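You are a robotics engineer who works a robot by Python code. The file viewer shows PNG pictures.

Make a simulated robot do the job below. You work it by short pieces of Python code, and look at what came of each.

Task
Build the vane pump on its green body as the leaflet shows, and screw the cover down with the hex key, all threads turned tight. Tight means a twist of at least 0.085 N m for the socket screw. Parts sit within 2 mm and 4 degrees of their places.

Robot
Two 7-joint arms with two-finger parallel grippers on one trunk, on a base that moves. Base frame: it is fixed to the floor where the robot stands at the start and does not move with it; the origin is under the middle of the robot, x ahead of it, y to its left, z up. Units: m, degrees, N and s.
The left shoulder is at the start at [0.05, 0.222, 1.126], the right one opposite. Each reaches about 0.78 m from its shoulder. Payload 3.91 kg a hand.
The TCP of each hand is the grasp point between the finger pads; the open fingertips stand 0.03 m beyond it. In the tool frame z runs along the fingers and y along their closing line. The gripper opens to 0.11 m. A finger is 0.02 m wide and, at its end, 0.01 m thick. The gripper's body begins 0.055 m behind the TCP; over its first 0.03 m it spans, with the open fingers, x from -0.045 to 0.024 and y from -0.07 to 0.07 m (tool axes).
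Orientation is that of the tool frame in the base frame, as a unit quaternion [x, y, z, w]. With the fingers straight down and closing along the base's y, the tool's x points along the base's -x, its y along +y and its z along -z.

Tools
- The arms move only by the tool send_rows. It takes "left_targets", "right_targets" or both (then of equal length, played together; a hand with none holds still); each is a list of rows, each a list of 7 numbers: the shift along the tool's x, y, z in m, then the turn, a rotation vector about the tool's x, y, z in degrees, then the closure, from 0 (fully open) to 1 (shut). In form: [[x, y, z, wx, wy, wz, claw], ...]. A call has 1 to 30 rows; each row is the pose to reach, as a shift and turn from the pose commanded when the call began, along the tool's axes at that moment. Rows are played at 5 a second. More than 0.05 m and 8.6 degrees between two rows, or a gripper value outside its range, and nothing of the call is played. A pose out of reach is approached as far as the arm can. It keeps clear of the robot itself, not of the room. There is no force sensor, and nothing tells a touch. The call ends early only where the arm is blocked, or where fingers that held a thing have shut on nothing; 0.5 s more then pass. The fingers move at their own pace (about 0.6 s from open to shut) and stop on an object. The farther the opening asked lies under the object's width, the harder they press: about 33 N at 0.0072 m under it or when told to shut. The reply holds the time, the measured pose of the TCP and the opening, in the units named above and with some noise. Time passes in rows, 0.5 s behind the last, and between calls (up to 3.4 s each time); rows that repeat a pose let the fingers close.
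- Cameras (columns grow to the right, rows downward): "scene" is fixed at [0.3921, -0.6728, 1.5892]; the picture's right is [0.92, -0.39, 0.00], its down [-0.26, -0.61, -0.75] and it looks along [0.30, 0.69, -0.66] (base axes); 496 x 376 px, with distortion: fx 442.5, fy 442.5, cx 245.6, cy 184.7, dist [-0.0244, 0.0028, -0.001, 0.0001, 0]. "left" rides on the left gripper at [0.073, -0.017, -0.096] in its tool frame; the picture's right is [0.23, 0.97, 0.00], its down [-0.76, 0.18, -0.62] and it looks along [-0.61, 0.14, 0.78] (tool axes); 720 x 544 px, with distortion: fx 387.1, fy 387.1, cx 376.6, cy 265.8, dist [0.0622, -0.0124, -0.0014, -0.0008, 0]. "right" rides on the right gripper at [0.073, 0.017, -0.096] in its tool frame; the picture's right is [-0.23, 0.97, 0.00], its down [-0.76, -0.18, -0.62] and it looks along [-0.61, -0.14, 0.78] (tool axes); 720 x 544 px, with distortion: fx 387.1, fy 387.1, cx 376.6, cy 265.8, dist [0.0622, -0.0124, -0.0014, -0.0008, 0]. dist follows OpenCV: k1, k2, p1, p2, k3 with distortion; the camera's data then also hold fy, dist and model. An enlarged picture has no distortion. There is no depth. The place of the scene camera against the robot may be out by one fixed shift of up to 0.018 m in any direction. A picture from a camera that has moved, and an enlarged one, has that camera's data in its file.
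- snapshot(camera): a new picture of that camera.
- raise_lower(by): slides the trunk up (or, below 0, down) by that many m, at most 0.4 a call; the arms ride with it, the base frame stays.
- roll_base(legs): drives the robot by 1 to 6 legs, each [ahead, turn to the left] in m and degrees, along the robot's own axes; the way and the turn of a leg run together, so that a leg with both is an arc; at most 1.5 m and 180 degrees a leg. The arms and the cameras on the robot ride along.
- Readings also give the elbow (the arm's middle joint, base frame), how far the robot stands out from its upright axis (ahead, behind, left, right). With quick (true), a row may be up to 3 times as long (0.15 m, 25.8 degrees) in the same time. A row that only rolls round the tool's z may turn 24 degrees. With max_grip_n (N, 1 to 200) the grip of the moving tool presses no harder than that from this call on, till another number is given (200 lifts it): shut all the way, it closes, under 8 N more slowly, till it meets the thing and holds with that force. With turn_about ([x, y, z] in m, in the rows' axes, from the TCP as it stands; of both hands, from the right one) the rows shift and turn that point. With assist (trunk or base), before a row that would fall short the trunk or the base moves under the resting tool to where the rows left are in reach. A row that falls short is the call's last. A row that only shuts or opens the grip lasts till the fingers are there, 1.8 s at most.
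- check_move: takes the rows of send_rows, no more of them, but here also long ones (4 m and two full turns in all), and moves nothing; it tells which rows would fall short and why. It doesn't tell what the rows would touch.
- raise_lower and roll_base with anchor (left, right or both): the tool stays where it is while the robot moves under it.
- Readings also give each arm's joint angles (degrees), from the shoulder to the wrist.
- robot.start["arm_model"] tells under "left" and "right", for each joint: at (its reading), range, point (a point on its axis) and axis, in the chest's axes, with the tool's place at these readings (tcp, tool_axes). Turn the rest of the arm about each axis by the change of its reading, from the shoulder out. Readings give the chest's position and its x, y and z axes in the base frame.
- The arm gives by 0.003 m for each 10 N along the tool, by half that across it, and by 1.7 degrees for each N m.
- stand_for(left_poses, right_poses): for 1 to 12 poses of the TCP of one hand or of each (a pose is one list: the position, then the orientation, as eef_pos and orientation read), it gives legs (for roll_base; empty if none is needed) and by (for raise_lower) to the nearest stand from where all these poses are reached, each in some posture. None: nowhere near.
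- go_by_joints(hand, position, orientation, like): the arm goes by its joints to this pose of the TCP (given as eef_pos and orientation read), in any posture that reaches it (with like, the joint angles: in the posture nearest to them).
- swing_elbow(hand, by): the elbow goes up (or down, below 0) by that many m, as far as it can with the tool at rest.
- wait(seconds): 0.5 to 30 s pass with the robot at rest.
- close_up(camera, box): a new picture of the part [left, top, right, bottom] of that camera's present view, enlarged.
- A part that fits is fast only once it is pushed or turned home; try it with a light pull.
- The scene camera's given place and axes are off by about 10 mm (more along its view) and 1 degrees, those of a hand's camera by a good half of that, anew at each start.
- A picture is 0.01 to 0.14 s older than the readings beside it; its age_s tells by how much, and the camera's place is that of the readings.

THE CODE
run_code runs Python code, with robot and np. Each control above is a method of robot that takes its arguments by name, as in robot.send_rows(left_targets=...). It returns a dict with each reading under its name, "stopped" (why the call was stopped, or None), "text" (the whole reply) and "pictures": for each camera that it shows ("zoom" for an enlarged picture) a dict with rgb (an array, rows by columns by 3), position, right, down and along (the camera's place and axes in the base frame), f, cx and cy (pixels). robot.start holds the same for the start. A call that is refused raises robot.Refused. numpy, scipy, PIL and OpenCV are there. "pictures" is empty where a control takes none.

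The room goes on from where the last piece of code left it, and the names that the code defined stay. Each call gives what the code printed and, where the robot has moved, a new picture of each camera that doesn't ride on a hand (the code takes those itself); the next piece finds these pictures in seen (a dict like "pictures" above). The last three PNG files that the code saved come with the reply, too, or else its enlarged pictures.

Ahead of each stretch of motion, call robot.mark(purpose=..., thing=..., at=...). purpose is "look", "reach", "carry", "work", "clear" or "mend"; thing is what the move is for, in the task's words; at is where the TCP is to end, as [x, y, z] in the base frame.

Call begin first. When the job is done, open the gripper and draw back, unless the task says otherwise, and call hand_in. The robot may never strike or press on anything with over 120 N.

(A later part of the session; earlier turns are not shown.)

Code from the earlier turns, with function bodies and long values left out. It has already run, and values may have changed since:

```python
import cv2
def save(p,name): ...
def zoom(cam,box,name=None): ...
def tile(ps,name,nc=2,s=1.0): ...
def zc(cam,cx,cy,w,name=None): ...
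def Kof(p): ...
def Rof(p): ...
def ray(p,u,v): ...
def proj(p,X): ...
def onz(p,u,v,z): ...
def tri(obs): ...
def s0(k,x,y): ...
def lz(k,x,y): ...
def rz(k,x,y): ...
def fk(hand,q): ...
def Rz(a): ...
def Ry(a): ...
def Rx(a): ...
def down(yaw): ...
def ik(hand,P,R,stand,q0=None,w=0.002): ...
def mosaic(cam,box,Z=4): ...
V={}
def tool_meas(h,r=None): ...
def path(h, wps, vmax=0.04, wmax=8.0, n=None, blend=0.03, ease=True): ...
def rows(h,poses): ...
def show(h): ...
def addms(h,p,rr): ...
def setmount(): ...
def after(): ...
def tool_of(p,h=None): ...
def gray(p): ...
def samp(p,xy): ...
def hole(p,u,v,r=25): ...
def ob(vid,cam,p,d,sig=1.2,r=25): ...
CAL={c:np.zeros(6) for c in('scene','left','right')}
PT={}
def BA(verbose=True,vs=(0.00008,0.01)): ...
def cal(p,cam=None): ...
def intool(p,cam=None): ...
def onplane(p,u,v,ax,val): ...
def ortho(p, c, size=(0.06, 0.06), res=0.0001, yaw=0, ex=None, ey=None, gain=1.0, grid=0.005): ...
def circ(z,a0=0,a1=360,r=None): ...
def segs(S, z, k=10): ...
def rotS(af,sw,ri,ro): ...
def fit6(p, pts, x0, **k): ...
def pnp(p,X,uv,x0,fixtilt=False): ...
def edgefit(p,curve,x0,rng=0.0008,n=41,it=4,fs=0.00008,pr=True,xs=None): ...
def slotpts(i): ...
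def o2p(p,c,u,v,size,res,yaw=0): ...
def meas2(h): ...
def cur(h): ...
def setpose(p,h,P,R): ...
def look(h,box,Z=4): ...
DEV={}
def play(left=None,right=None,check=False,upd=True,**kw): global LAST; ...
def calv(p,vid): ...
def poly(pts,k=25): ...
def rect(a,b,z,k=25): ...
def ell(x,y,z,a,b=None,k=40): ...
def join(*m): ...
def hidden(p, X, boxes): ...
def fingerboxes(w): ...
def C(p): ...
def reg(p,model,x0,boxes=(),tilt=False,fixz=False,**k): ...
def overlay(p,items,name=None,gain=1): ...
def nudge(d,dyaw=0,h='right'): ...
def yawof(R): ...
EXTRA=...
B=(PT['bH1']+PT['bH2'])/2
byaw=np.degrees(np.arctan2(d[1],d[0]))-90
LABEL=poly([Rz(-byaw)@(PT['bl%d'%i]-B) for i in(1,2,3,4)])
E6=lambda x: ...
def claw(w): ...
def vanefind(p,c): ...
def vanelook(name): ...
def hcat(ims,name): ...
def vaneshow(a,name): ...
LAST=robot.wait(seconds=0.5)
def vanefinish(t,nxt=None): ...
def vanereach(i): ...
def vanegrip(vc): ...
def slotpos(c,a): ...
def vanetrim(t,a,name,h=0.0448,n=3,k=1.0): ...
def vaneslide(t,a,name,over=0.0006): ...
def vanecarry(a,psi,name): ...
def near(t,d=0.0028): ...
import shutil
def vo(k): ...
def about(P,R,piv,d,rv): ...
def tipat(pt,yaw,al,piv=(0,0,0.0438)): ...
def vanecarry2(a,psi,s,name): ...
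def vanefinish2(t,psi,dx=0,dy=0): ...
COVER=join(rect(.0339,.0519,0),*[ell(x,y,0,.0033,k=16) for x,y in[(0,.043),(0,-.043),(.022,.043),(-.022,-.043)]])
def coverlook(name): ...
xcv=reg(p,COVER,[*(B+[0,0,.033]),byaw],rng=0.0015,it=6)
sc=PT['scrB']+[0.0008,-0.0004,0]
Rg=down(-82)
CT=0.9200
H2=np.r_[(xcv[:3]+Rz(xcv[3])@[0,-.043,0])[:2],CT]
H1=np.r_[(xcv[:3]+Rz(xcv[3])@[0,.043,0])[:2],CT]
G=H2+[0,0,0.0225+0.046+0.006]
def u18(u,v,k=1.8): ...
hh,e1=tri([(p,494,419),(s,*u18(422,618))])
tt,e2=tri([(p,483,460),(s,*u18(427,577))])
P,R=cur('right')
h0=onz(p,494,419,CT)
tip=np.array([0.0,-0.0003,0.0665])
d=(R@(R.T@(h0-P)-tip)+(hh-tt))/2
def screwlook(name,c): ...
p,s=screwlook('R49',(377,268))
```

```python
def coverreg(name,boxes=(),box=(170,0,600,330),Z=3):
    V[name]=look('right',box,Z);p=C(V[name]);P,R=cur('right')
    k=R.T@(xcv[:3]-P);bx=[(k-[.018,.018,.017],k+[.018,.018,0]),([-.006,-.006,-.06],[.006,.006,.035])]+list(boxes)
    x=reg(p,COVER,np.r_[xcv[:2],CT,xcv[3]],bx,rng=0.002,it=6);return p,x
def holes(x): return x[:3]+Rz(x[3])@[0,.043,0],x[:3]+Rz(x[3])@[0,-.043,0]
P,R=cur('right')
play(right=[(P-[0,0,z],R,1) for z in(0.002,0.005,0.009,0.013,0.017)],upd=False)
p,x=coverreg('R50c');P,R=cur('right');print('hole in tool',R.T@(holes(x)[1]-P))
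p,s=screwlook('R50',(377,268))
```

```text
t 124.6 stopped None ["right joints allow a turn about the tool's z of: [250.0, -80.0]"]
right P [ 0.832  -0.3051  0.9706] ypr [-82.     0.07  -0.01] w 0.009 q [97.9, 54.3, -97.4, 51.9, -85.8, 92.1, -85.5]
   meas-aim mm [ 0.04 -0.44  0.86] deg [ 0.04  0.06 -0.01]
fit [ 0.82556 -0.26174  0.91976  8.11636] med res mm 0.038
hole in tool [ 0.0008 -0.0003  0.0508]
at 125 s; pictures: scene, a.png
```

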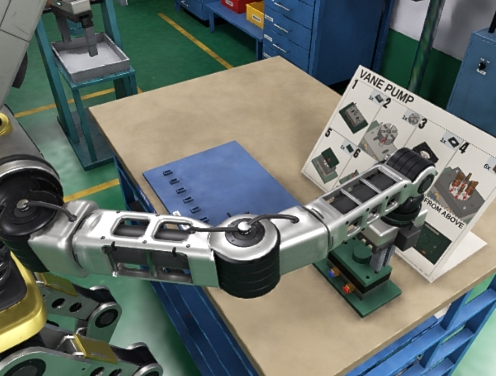

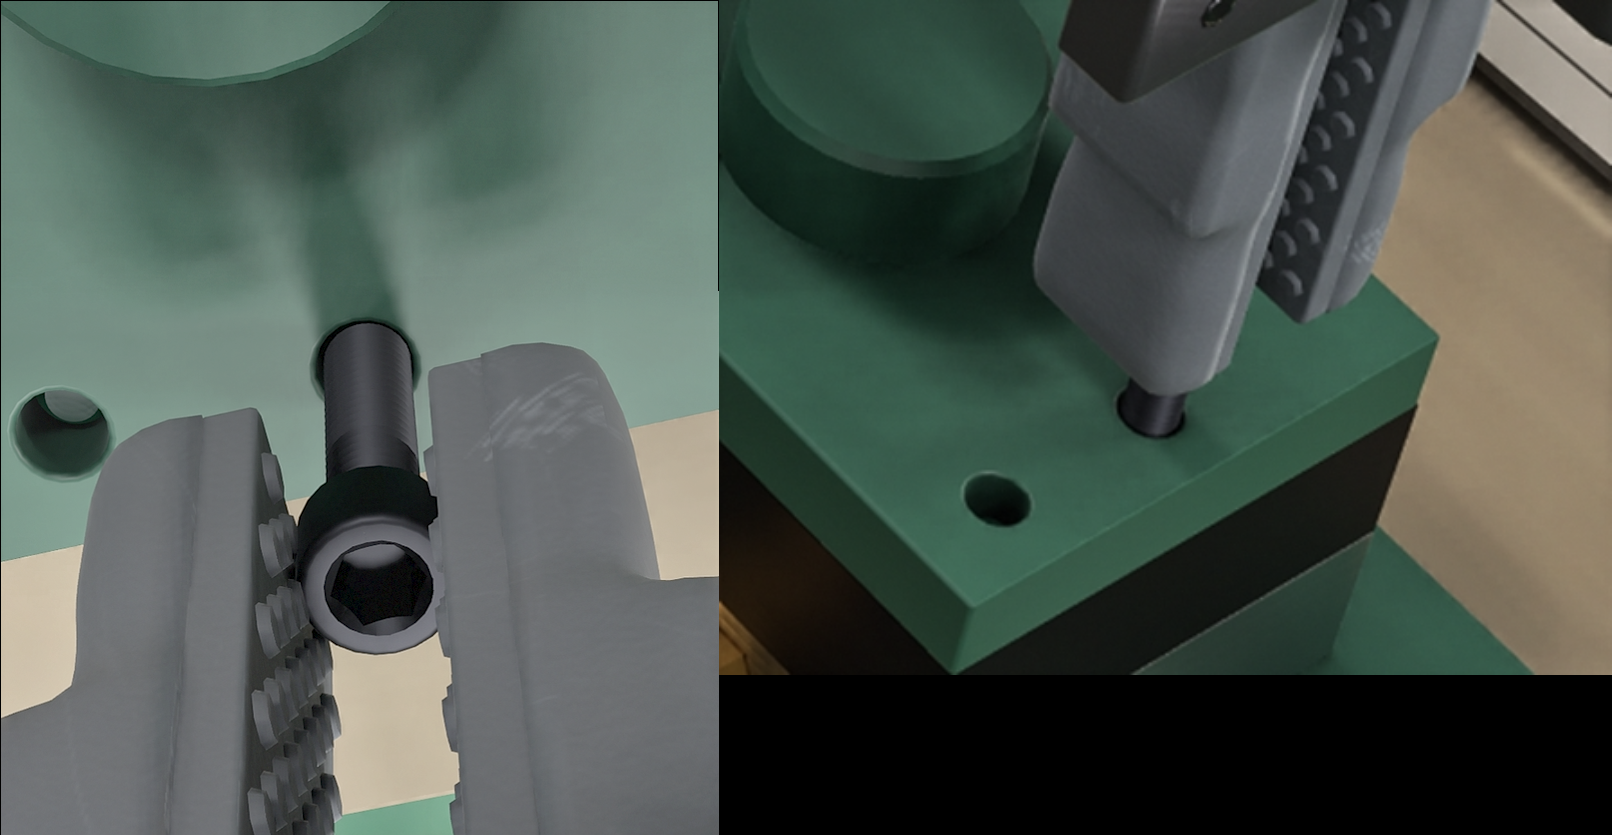

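```python
P,R=cur('right')
play(right=[(P+R@[0.0003,0,0]-[0,0,z],R,1) for z in(0.006,0.012,0.016,0.019)],upd=False)
p,x=coverreg('R51c');P,R=cur('right');print('hole in tool',R.T@(holes(x)[1]-P))
p,s=screwlook('R51',(377,268))
```

```text
t 125.7 stopped None ["right joints allow a turn about the tool's z of: [250.0, -80.0]"]
right P [ 0.832  -0.3048  0.9516] ypr [-82.     0.07  -0.01] w 0.009 q [95.6, 54.6, -97.4, 52.4, -85.7, 89.8, -85.4]
   meas-aim mm [ 0.67 -1.11 -0.03] deg [0.   0.02 0.04]
fit [ 0.82564 -0.26107  0.92022  8.15882] med res mm 0.023
hole in tool [ 0.0011 -0.0001  0.0314]
at 126 s; pictures: scene, a.png
```

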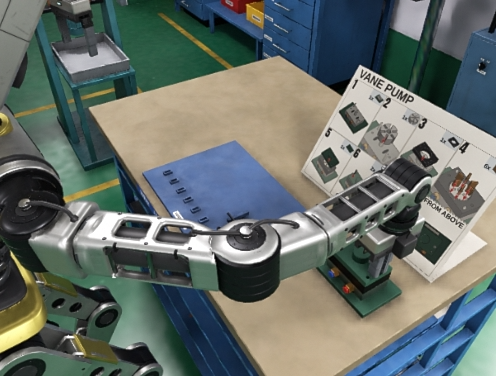

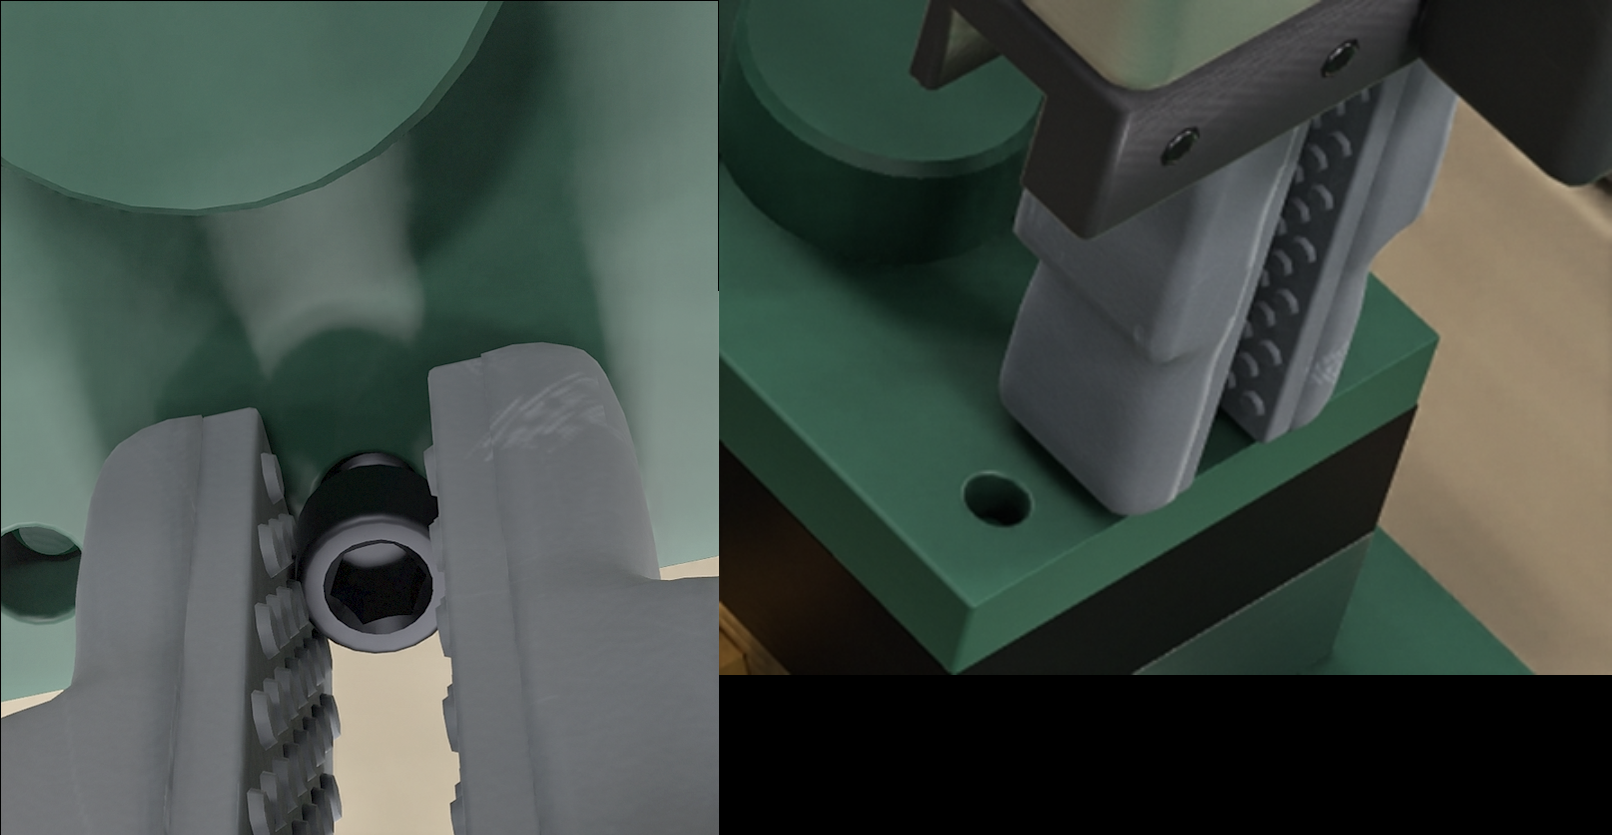

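```python
P,R=cur('right')
robot.mark(purpose='clear',thing='socket screw',at=P.tolist())
play(right=[(P,R,claw(0.02))],upd=False)
p,s=screwlook('R52',(377,268));shutil.copy('a.png','b.png')
G=PT['scrA']+[0.0005,-0.0003,0.045]
robot.mark(purpose='reach',thing='socket screw',at=(G-[0,0,0.022]).tolist())
play(right=path('right',[(P+[0,0,0.032],R,claw(0.024),0.02),(G+[0.015,-0.012,0.03],down(-82),claw(0.03)),(G,down(-82),None,0.02)],vmax=0.045))
V['R53']=look('right',[320,120,440,260],6);p=C(V['R53']);V['R53k']=look('right',[380,0,680,300],4)
V['S53']=look('scene',[318,225,403,300],6)
hcat([ortho(p,PT['scrA'],(.03,.03),5e-5,gain=2),cv2.resize(V['S53']['rgb'],None,fx=2,fy=2,interpolation=cv2.INTER_CUBIC)],'a.png');overlay(V['R53k'],[],'c.png',1.6);
```

```text
t 126.3 stopped None ["right joints allow a turn about the tool's z of: [250.0, -80.0]"]
right P [ 0.832  -0.3048  0.9516] ypr [-82.     0.07  -0.01] w 0.0201 q [95.6, 54.6, -97.4, 52.4, -85.7, 89.8, -85.4]
   meas-aim mm [ 0.77 -1.   -0.04] deg [0.01 0.03 0.05]
t 129.1 stopped None ["right joints allow a turn about the tool's z of: [190.0, -150.0]"]
right P [ 0.6054 -0.0684  0.9498] ypr [-82.01  -0.08   0.04] w 0.0309 q [99.6, 54.8, -98.2, 122.2, -85.7, 86.7, -16.0]
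   meas-aim mm [-1.13  0.48  0.33] deg [ 0.07 -0.14 -0.03]
at 129 s; pictures: scene, b.png, a.png, c.png
```

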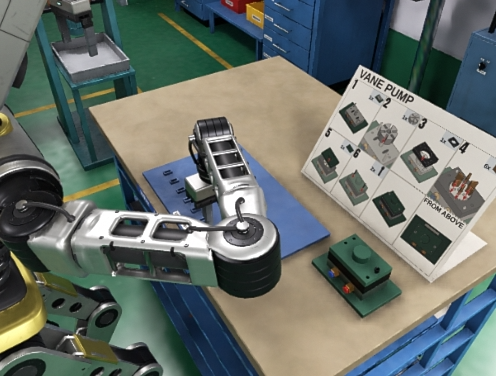

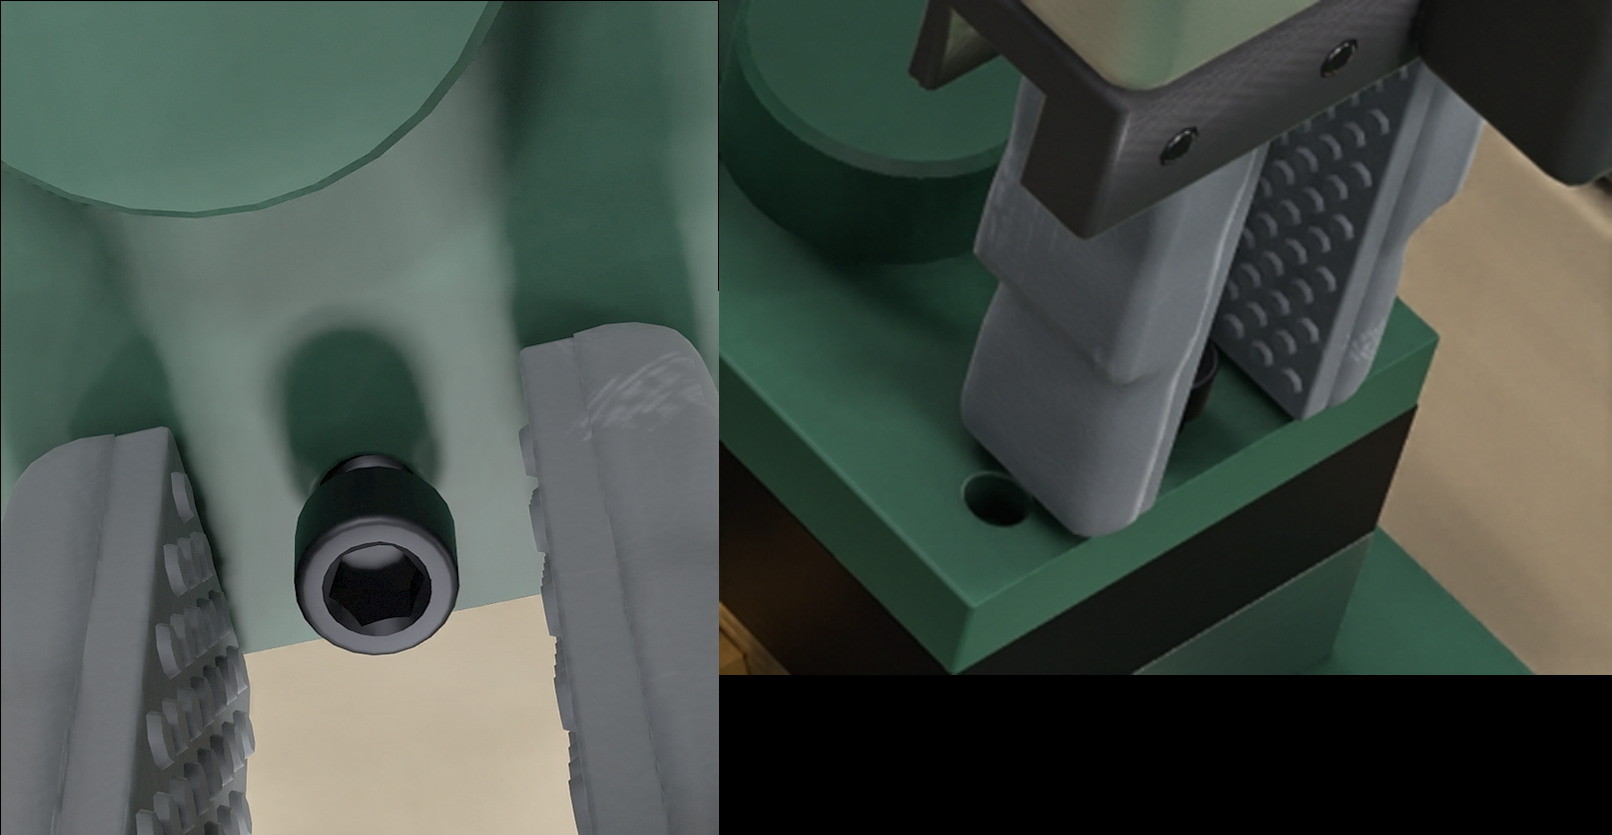

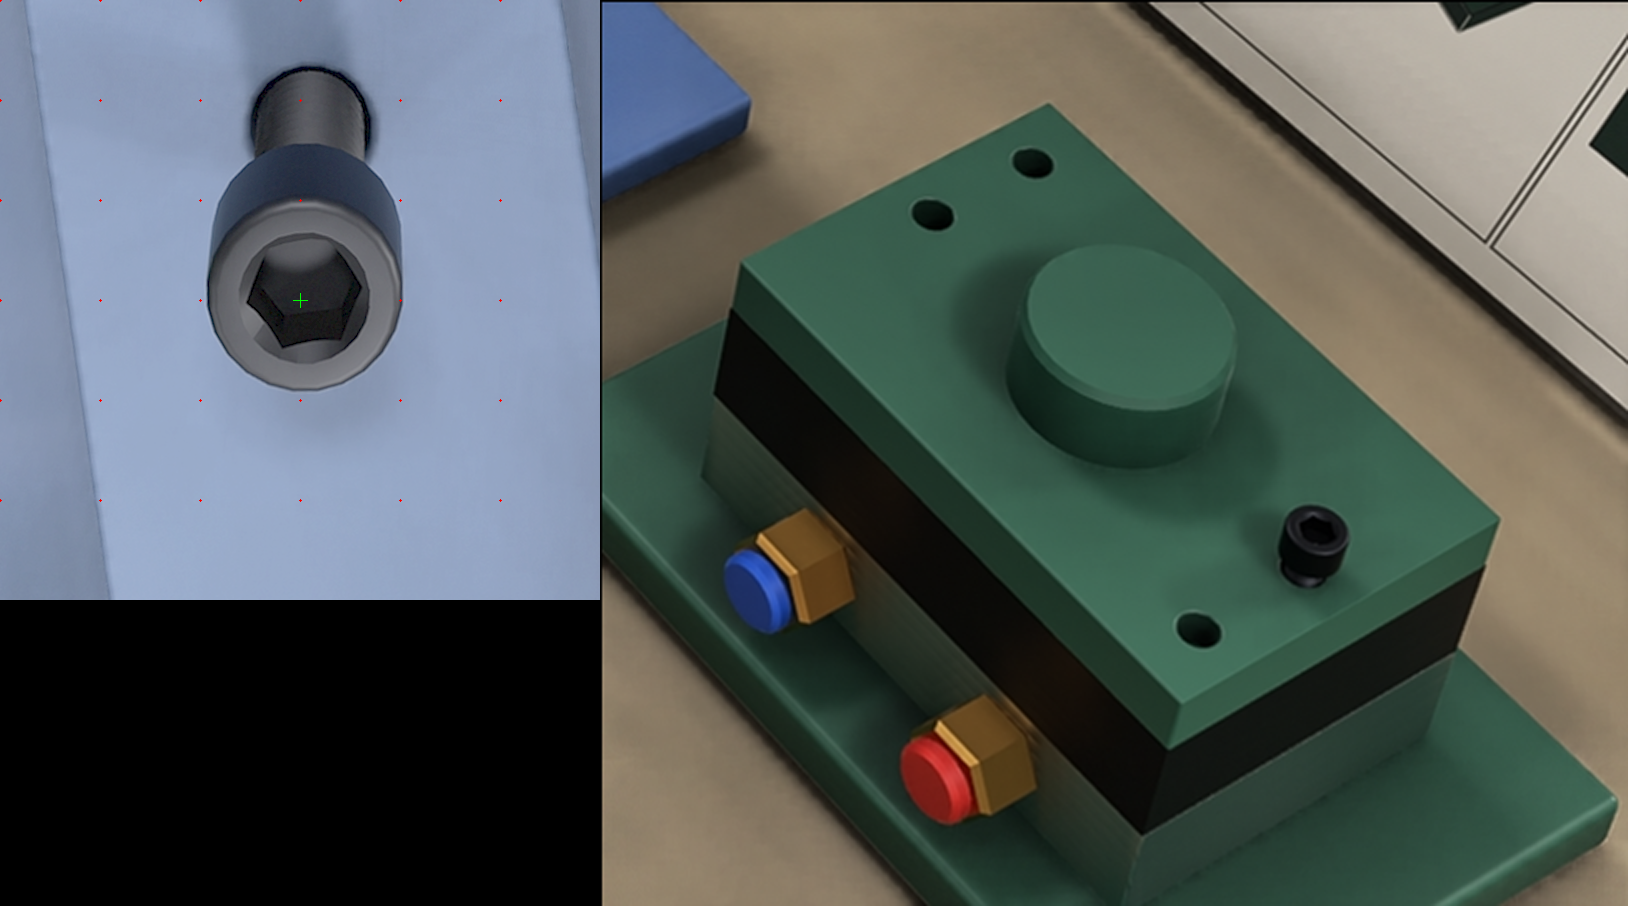

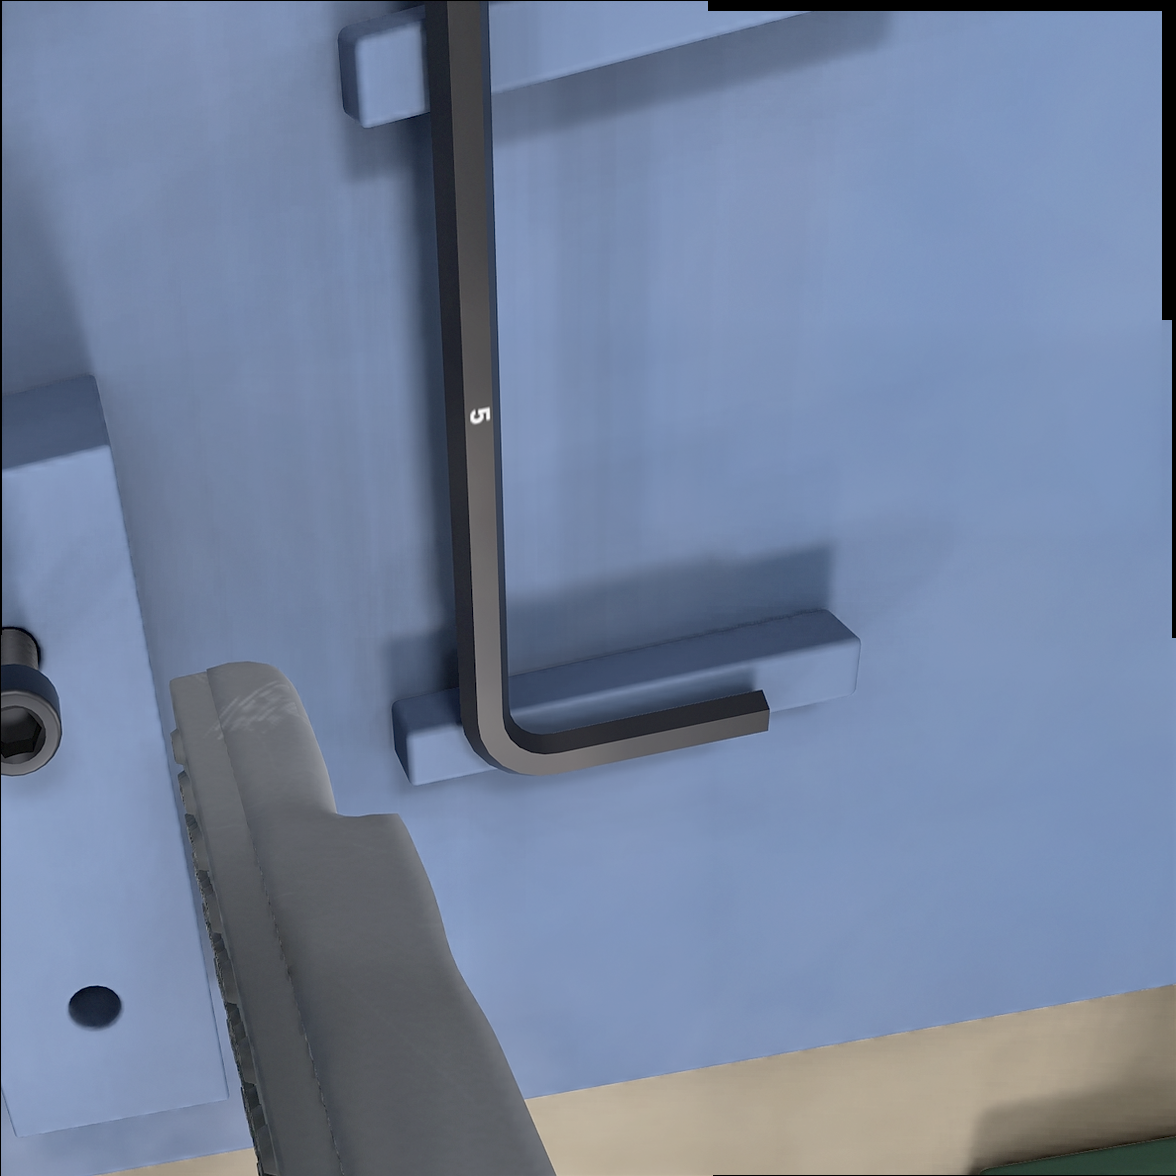

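```python
sc=PT['scrA']+[0.0002,0.0001,0];G=sc+[0,0,0.0225];Rg=down(-82)
robot.mark(purpose='reach',thing='socket screw',at=G.tolist())
play(right=[(G+[0,0,0.012],Rg,claw(0.026)),(G+[0,0,0.004],Rg,claw(0.022)),(G,Rg,claw(0.018)),(G,Rg,1.0)])
assert 0.007<LAST['right_gripper_width']<0.011
P,R=cur('right');G=H1+[0.0007,0.0003,0.066+0.004]
robot.mark(purpose='carry',thing='socket screw',at=(H1+[0,0,0.0315]).tolist())
play(right=path('right',[(P+[0,0,0.04],R,None,0.016),(P+[0.03,-0.02,0.072],R),(G+[-0.008,0.006,0.014],Rg),(G,Rg,None,0.006)],vmax=0.038))
p,x=coverreg('R54c');P,R=cur('right');print('hole in tool',R.T@(holes(x)[0]-P))
p,s=screwlook('R54',(347,238))
```

```text
t 130.6 stopped None ["right joints allow a turn about the tool's z of: [180.0, -150.0]"]
right P [ 0.6061 -0.0684  0.9267] ypr [-82.    -0.03   0.02] w 0.0088 q [96.6, 54.7, -99.7, 122.0, -89.1, 84.3, -15.9]
   meas-aim mm [ 0.56 -0.23 -1.05] deg [ 0.05 -0.07  0.01]
t 133.7 stopped None ["right joints allow a turn about the tool's z of: [240.0, -100.0]"]
right P [ 0.82   -0.2205  0.99  ] ypr [-82.    -0.    -0.02] w 0.0088 q [99.5, 51.0, -95.7, 63.1, -85.4, 94.1, -70.9]
   meas-aim mm [ 0.62 -1.25 -0.03] deg [-0.05 -0.01 -0.  ]
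fit [ 0.82461 -0.26109  0.92209  8.27368] med res mm 0.019
hole in tool [ 0.0022 -0.0013  0.0679]
at 134 s; pictures: scene, a.png
```

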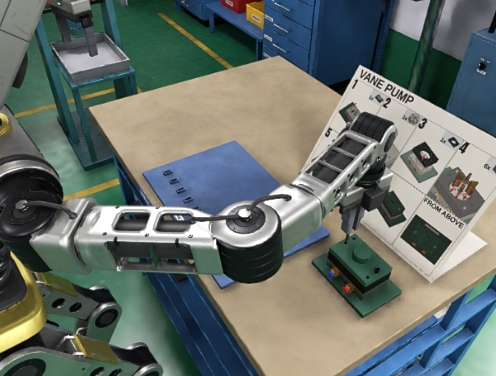

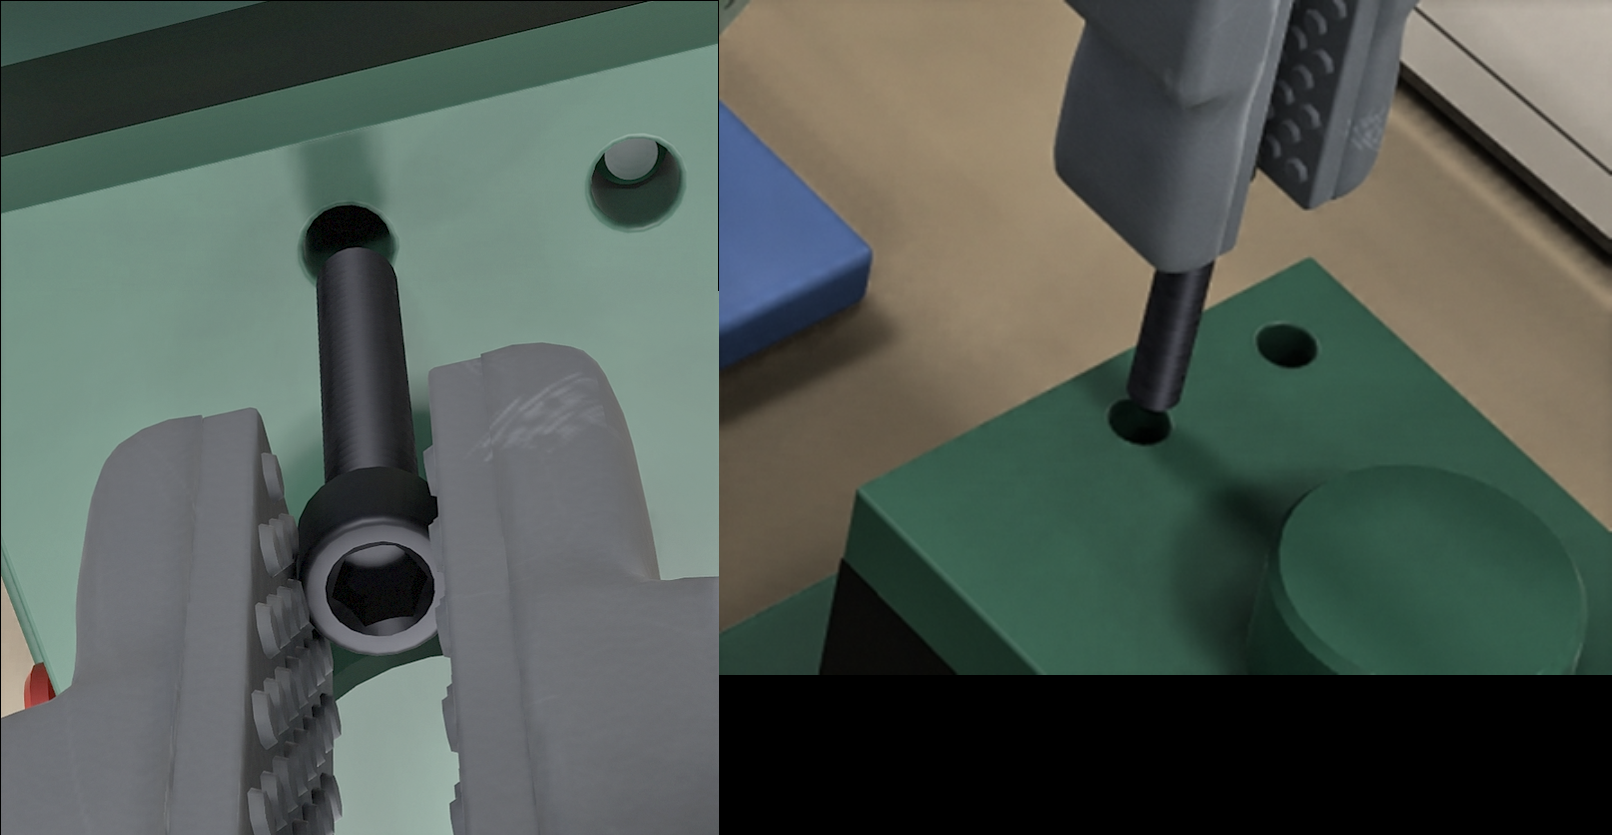

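```python
hh,e1=tri([(p,349,249),(s,*u18(1140-719,422))]);tt,e2=tri([(p,357,286),(s,*u18(1154-719,392))]);P,R=cur('right')
d=hh-tt;print(hh,e1,e2,d*1000,R.T@d*1000,R.T@(tt-P))
assert np.linalg.norm(d[:2])<0.0025
d=d*[1,0.7,0]
play(right=[(P+d+[0,0,-0.001],R,1),(P+d+[0,0,-0.0025],R,1)],upd=False)
p,s=screwlook('R55',(347,238))
```

```text
[ 0.8193 -0.2196  0.92  ] [np.float64(0.0004963054858623905), np.float64(0.0004963054858624043)] [np.float64(0.000497190038161679), np.float64(0.0004971900381618364)] [-0.4919  0.594  -5.4263] [ 0.659  -0.4046  5.426 ] [ 0.0003 -0.0002  0.0645]
t 134.5 stopped None ["right joints allow a turn about the tool's z of: [240.0, -100.0]"]
right P [ 0.8195 -0.2201  0.9875] ypr [-82.    -0.    -0.02] w 0.0088 q [99.2, 51.2, -95.7, 63.7, -85.5, 93.8, -70.5]
   meas-aim mm [ 0.65 -0.02  0.11] deg [-0.01 -0.14 -0.02]
at 135 s; pictures: scene, a.png
```

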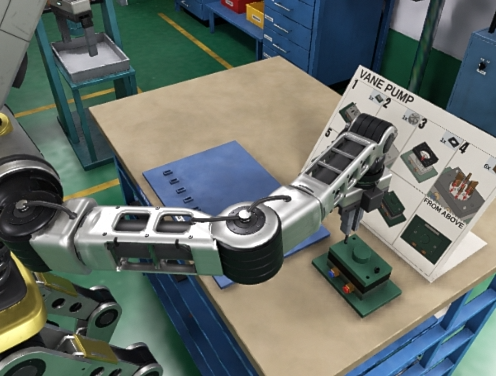

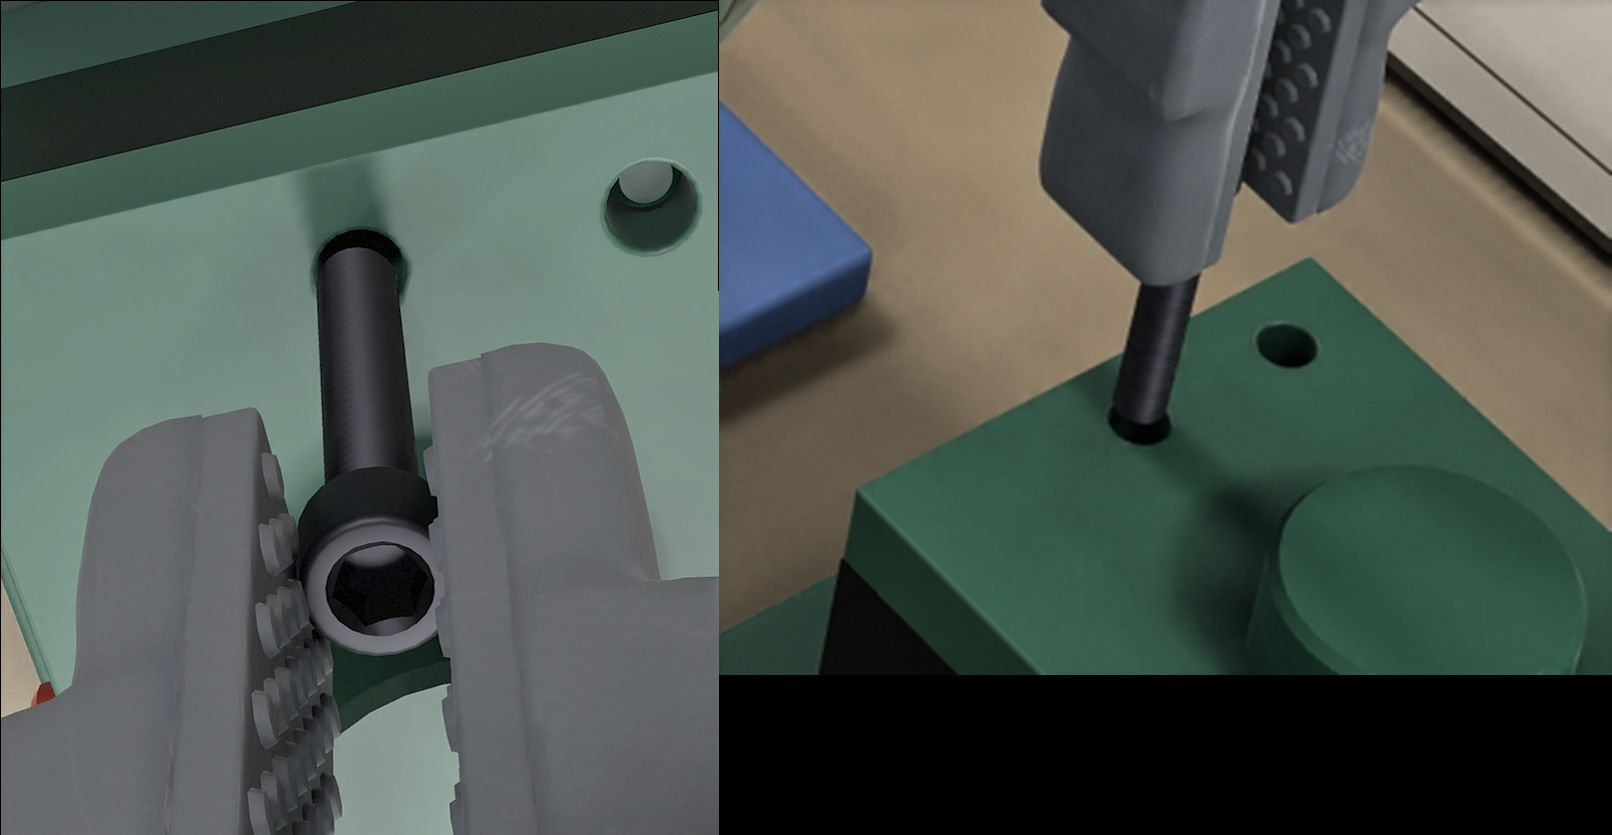

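```python
P,R=cur('right')
play(right=[(P-[0,0,z],R,1) for z in(0.002,0.005,0.009,0.013,0.017)],upd=False)
p,x=coverreg('R56c');P,R=cur('right');h=R.T@(holes(x)[0]-P);print('hole in tool',h)
if DEV['right'][0][2]<0.002:
    play(right=[(P+R@[0.0004,0,0]-[0,0,z],R,1) for z in(0.006,0.012,0.016,0.019)],upd=False)
    p,x=coverreg('R57c');P,R=cur('right');h=R.T@(holes(x)[0]-P);print('hole in tool',h)
p,s=screwlook('R57',(347,238))
```

```text
t 135.8 stopped None ["right joints allow a turn about the tool's z of: [240.0, -100.0]"]
right P [ 0.8195 -0.2201  0.9705] ypr [-82.    -0.    -0.02] w 0.0088 q [97.4, 51.7, -95.9, 64.4, -85.8, 91.8, -70.2]
   meas-aim mm [-0.07 -0.81  1.01] deg [ 0.   -0.06 -0.05]
fit [ 0.82571 -0.26148  0.92001  8.31208] med res mm 0.023
hole in tool [0.0012 0.0001 0.0505]
t 136.9 stopped None ["right joints allow a turn about the tool's z of: [240.0, -100.0]"]
right P [ 0.8195 -0.2197  0.9515] ypr [-82.    -0.    -0.02] w 0.0088 q [95.3, 51.7, -96.2, 64.7, -86.2, 89.6, -70.0]
   meas-aim mm [ 0.18 -0.    1.76] deg [ 0.   -0.07 -0.03]
fit [ 0.82552 -0.26191  0.91981  8.31267] med res mm 0.017
hole in tool [ 0.0004 -0.0001  0.0317]
at 137 s; pictures: scene, a.png
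```

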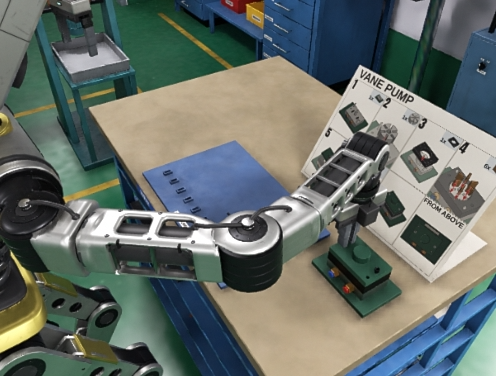

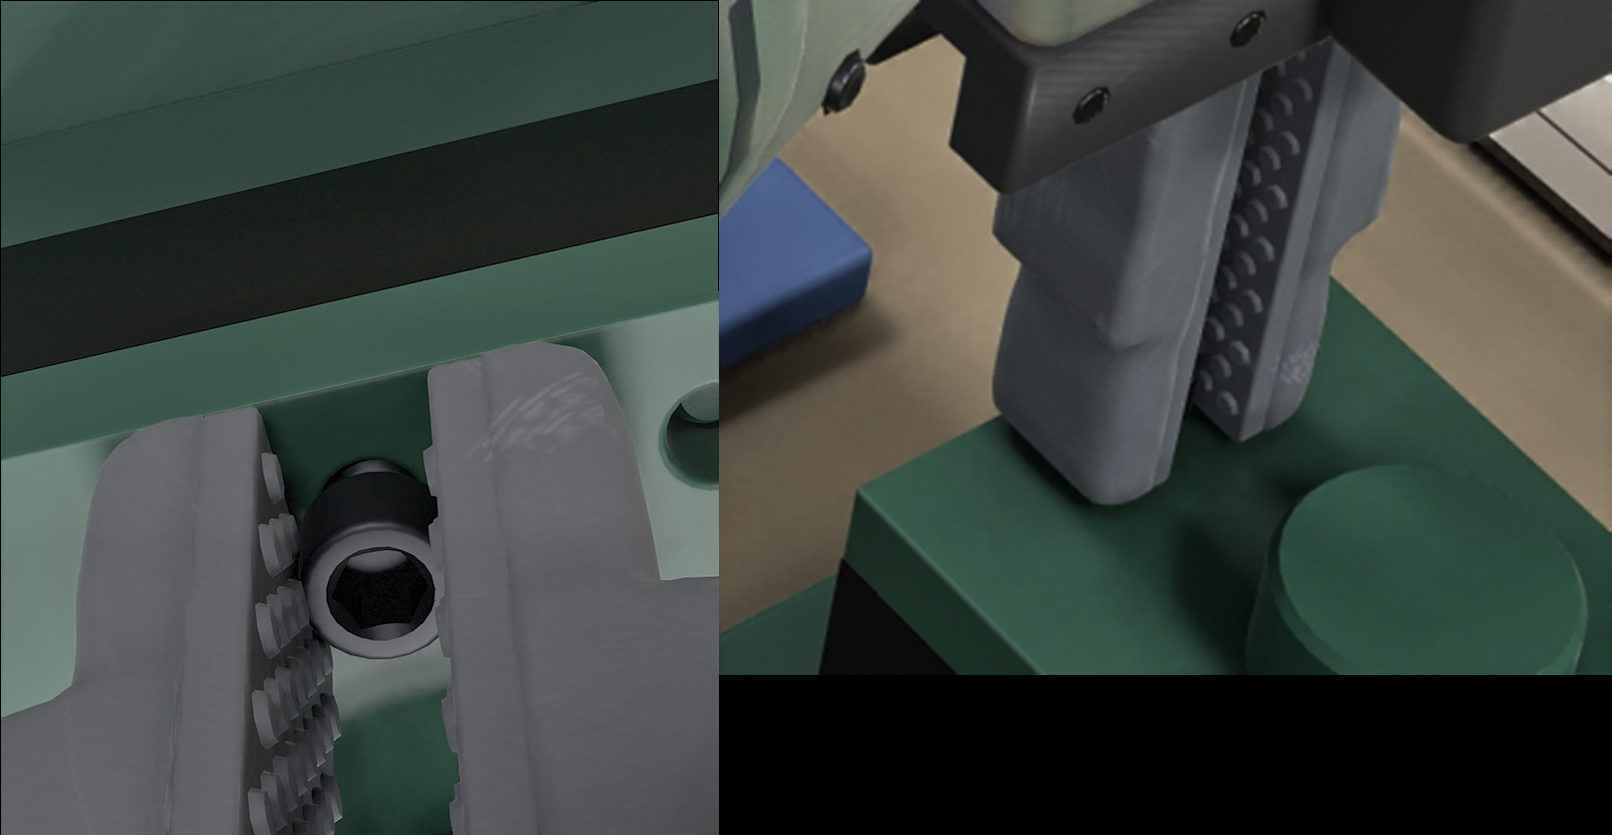

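```python
for vid,p_,d_ in [('R53',V['R53k'],dict(k5=(480,416),ks=(768,720))),('R46',V['R46k'],dict(ks=(1122,297))),('R5',V['R5'],dict(k5=(345,635))),('R1',V['R1'],dict(k5=(586,699))),('L1',V['L1'],dict(k5=(59,52)))]: ob(vid,p_['cam'],p_,d_)
ob('R53','right',V['R53'],dict(scrA=o2p(C(V['R53']),PT['scrA'],304,298,(.03,.03),5e-5)));ob('R46','right',V['R46'],dict(scrB=o2p(C(V['R46']),PT['scrB'],316,308,(.03,.03),5e-5)));ob('R46','right',V['R46k'],dict(scrA=(196,202)))
CAL0={k:v.copy() for k,v in CAL.items()};EXTRA.append(lambda C_,X:(C_['right']-CAL0['right'])/1e-6)
BA(('k','scr'),vs=(0.0005,0.1))
K5=PT['k5'];c=K5+Rz(8)@[0.012,0.002,0]
hcat([ortho(calv(V[k],k[:3]),c,(.07,.1),1.25e-4,yaw=8,gain=1.6) for k in('R53k','R5','R1')],'a.png')
```

```text
scene [10.    6.43 -1.86] [0.32  0.352 0.009] sd [1.95 2.12 1.28] [0.117 0.108 0.088]
left [ 0.37 -2.69 -4.7 ] [-0.343  0.018  0.063] sd [1.12 1.03 0.87] [0.129 0.147 0.096]
right [-1.78  2.22 -0.01] [0.232 0.151 0.295] sd [0. 0. 0.] [0. 0. 0.]
k5 [ 0.6582 -0.0505  0.8757] [0.28 0.27 0.41]
ks [ 0.6976 -0.0907  0.8744] [0.68 0.57 1.24]
scrA [ 0.6059 -0.0684  0.9047] [0.27 0.25 0.34]
scrB [ 0.613  -0.1181  0.9046] [0.29 0.3  0.39]
rms 0.3481325249490254 []
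at 137 s; pictures: a.png
```

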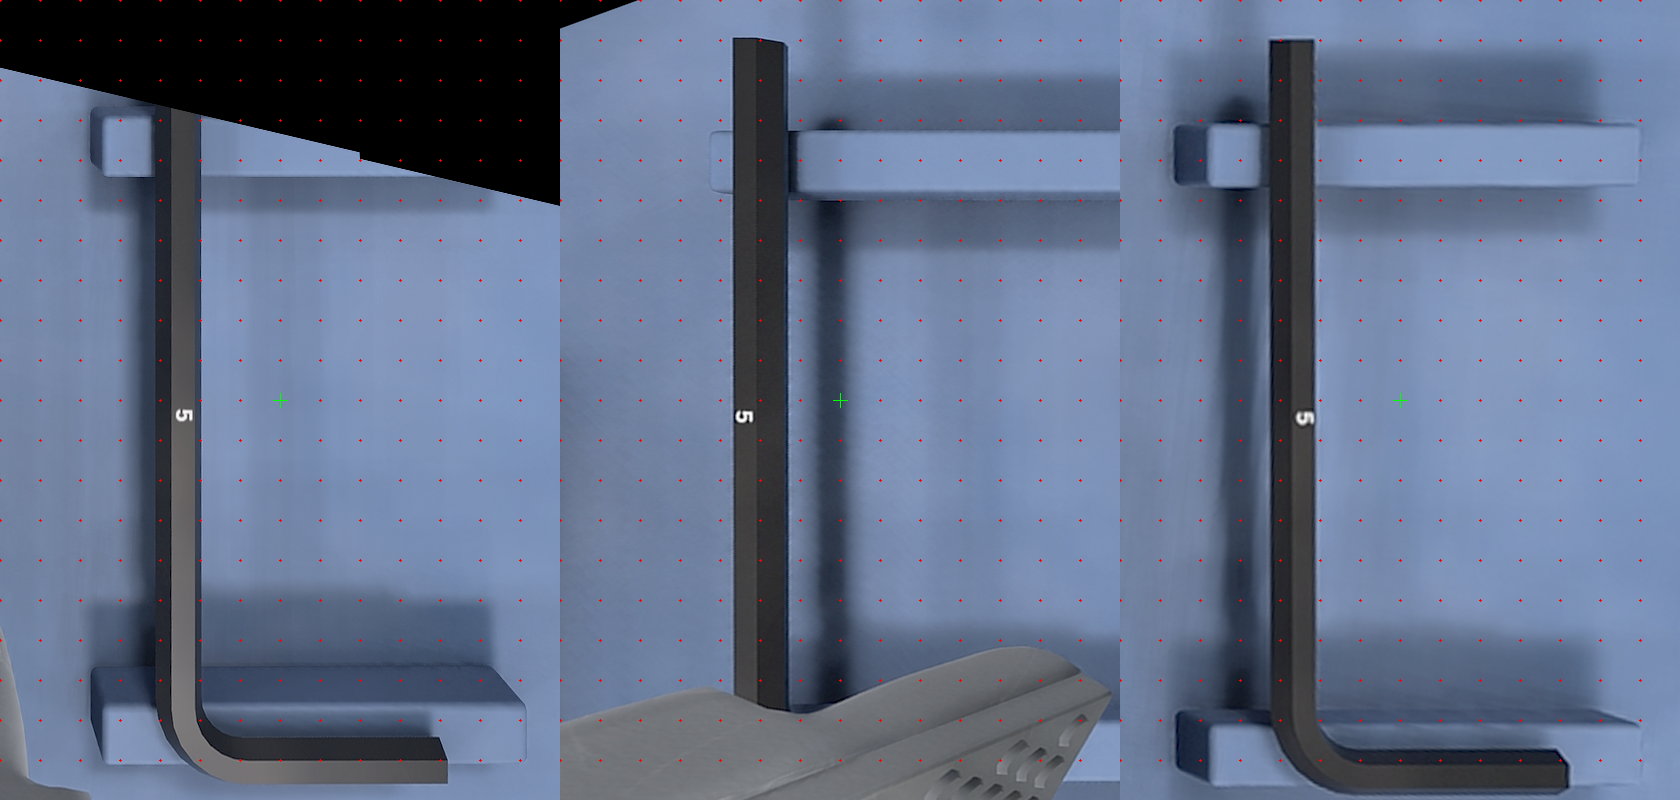

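```python
KY=8.05;K0=K5+Rz(KY)@[0,-0.0448,-0.0025];KR0=Rz(KY)   # key frame: x short arm, y long arm, z up
RKL=Rx(-10)@down(-90);PKL=np.array([0,0.058,0])-RKL@[0,0,0.024]
RKR=np.array([[-1,0,0],[0,0,1],[0,1,0.]]).T;print(np.linalg.det(RKR),RKR);PKR=np.array([0,0.009,0])
ST=(0.1985,0.0258,15.2,1.1258)
ql,e=ik('left',K0+KR0@PKL,KR0@RKL,ST,[90,0,-90,70,-90,90,-100]);print('pick',ql.round(0),e)
for KP,yaw,be in [([0.62,0.06,0.99],8,-45),([0.64,0.02,0.99],8,-45),([0.66,0.0,1.0],8,-55),([0.66,0.0,1.0],25,-55),([0.68,-0.04,1.0],25,-60)]:
    KR=Rz(yaw)@Rx(be);a,e1=ik('left',KP+KR@PKL,KR@RKL,ST,ql);b,e2=ik('right',KP+KR@PKR,KR@RKR,ST,[95,50,-95,90,-85,90,-120]);print(KP,yaw,be,a.round(0),round(e1,1),b.round(0),round(e2,1))
Gl=K0+KR0@PKL;Rl=KR0@RKL
play(left=path('left',[(Gl-Rl@[0,0,0.05],Rl,claw(0.026)),(Gl,Rl)]),check=True)
```

```text
1.0 [[-1.  0.  0.]
 [ 0.  0.  1.]
 [ 0.  1.  0.]]
pick [ 100.  -12. -111.   81.  -90.   56. -172.] 55.59165316252029
[0.62, 0.06, 0.99] 8 -45 [ 122.   17. -146.  100. -147.  -34. -119.] 0.0 [  82.   53.  -82.  115.  -75.   52. -118.] 0.0
[0.64, 0.02, 0.99] 8 -45 [ 121.    9. -146.   95. -140.  -35. -120.] 0.0 [  84.   59.  -84.  112.  -67.   54. -128.] 0.0
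[0.66, 0.0, 1.0] 8 -55 [ 113.    9. -141.   88. -134.  -38. -126.] 0.0 [  90.   57.  -85.  108.  -69.   65. -125.] 0.0
[0.66, 0.0, 1.0] 25 -55 [ 106.   21. -125.  105. -104.   -7. -159.] 0.0 [  85.   52.  -79.  100.  -64.   76. -144.] 0.0
[0.68, -0.04, 1.0] 25 -60 [  93.   18. -113.   98. -108.   -3. -162.] 0.0 [  86.   55.  -79.   97.  -66.   82. -148.] 0.0
left hand would fall short: row 13, 14, 15, 16, 17 (row 13: joint 7 at its end (1 is at the shoulder); short by 0.035 m and 7.0 degrees; another posture of the arm reaches the last pose; with assist the robot looks for a place from which the rows are in reach)
at 137 s; pictures: scene
```

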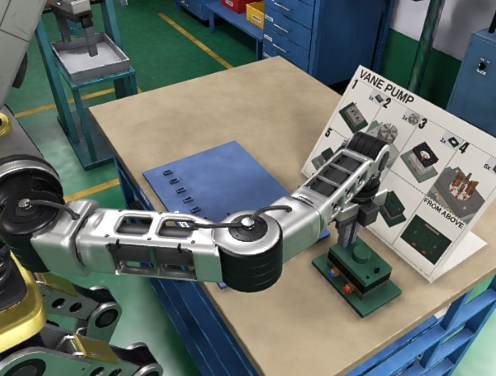

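```python
RKL=Rx(-10)@down(90);PKL=np.array([0,0.058,0])-RKL@[0,0,0.024]
ql,e=ik('left',K0+KR0@PKL,KR0@RKL,ST,[90,0,-90,70,-90,90,0]);print('pick',ql.round(0),e)
for KP,yaw,be in [([0.64,0.0,0.98],8,-35),([0.66,-0.04,0.98],8,-35),([0.67,-0.08,0.98],8,-35),([0.67,-0.08,0.99],8,-45),([0.67,-0.08,0.99],-5,-40)]:
    KR=Rz(yaw)@Rx(be);a,e1=ik('left',KP+KR@PKL,KR@RKL,ST,ql);b,e2=ik('right',KP+KR@PKR,KR@RKR,ST,[95,50,-95,90,-85,90,-120]);print(KP,yaw,be,a.round(0),round(e1,1),b.round(0),round(e2,1))
Gl=K0+KR0@PKL;Rl=KR0@RKL
play(left=path('left',[(Gl-Rl@[0,0,0.05],Rl,claw(0.026)),(Gl,Rl)]),check=True)
P,R=cur('right')
for dz,dx in[(0,0),(0.00007,0),(0.0002,0.0002)]:
    try: print(robot.check_move(right_targets=[[dx*i,0,dz*i,0,0,24*i,1] for i in range(1,10)])['text'])
    except Exception as ex: print(ex)
```

```text
pick [ 83. -15. -89.  59. -93.  80. -24.] 0.0009786821566526531
[0.64, 0.0, 0.98] 8 -35 [ 79.  23. -81.  94. -77.  56. -33.] 0.0 [  76.   65.  -81.  112.  -56.   47. -143.] 0.0
[0.66, -0.04, 0.98] 8 -35 [ 80.  14. -81.  86. -78.  56. -33.] 0.0 [  75.   69.  -79.  108.  -50.   53. -152.] 0.0
[0.67, -0.08, 0.98] 8 -35 [ 79.   7. -81.  80. -80.  56. -31.] 0.0 [  71.   73.  -76.  104.  -47.   59. -158.] 0.0
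[0.67, -0.08, 0.99] 8 -45 [ 75.   9. -79.  81. -76.  48. -38.] 0.0 [  84.   72.  -84.  106.  -55.   63. -148.] 0.0
[0.67, -0.08, 0.99] -5 -40 [ 80.   2. -80.  65. -63.  63. -58.] 0.0 [  83.   77.  -86.  113.  -58.   49. -138.] 0.0
every row is in reach
every row is in reach
every row is in reach
every row is in reach
at 137 s; pictures: scene
```

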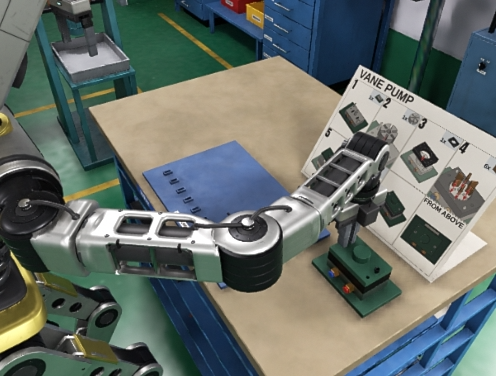

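```python
P,R=cur('right')
pl=path('left',[(Gl-Rl@[0,0,0.075]+[-0.01,0.02,0],Rl,claw(0.026)),(Gl-Rl@[0,0,0.028],Rl,None,0.025)],vmax=0.047)
pr=[(P,R,claw(0.02)),(P,R,claw(0.022)),(P+[0,0,0.004],R,claw(0.024)),(P+[0,0,0.022],R,claw(0.034)),(P+[-0.003,-0.008,0.045],R,claw(0.04)),(P+[-0.008,-0.02,0.06],R,claw(0.04))]
pr+=[pr[-1]]*(len(pl)-len(pr))
robot.mark(purpose='reach',thing='hex key',at=Gl.tolist())
play(pl,pr)
V['L58']=look('left',[260,20,470,330],4);p=C(V['L58'])
V['R58']=look('right',[260,40,520,330],5)
def keymodel():
    X=[];N=[]
    for sg in(1,-1):
        for s_ in np.linspace(.009,.091,42): X.append([sg*.00289,s_,0]);N.append([sg,0,0])
        for s_ in np.linspace(.009,.032,14): X.append([s_,sg*.00289,0]);N.append([0,sg,0])
    for x_ in(-.001,0,.001): X.append([x_,.092,.0025]);N.append([0,1,0]);X.append([.033,x_,.0025]);N.append([1,0,0])
    return np.array(X),np.array(N,float)
KEY=keymodel()
hcat([overlay(p,[(KEY,np.r_[K0,KY])],None,1.7),ortho(p,c,(.07,.1),1.25e-4,yaw=8,gain=1.6)],'a.png');overlay(V['R58'],[],'b.png',1.7);
```

```text
t 140.5 stopped None ["left joints allow a turn about the tool's z of: [140.0, -130.0]", "right joints allow a turn about the tool's z of: [240.0, -100.0]"]
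left P [ 0.6551 -0.0273  0.9241] ypr [97.89 -1.54 -9.74] w 0.0248 q [104.4, -16.8, -114.0, 61.4, -58.7, 64.2, -27.7]
   meas-aim mm [ 0.03  1.26 -0.3 ] deg [ 0.21 -0.18 -0.01]
right P [ 0.811  -0.2397  1.0119] ypr [-82.01  -0.04  -0.05] w 0.0398 q [102.1, 54.0, -94.9, 65.1, -85.7, 97.3, -71.7]
   meas-aim mm [-1.28 -0.08  1.04] deg [-0.07 -0.1  -0.03]
at 140 s; pictures: scene, a.png, b.png
```

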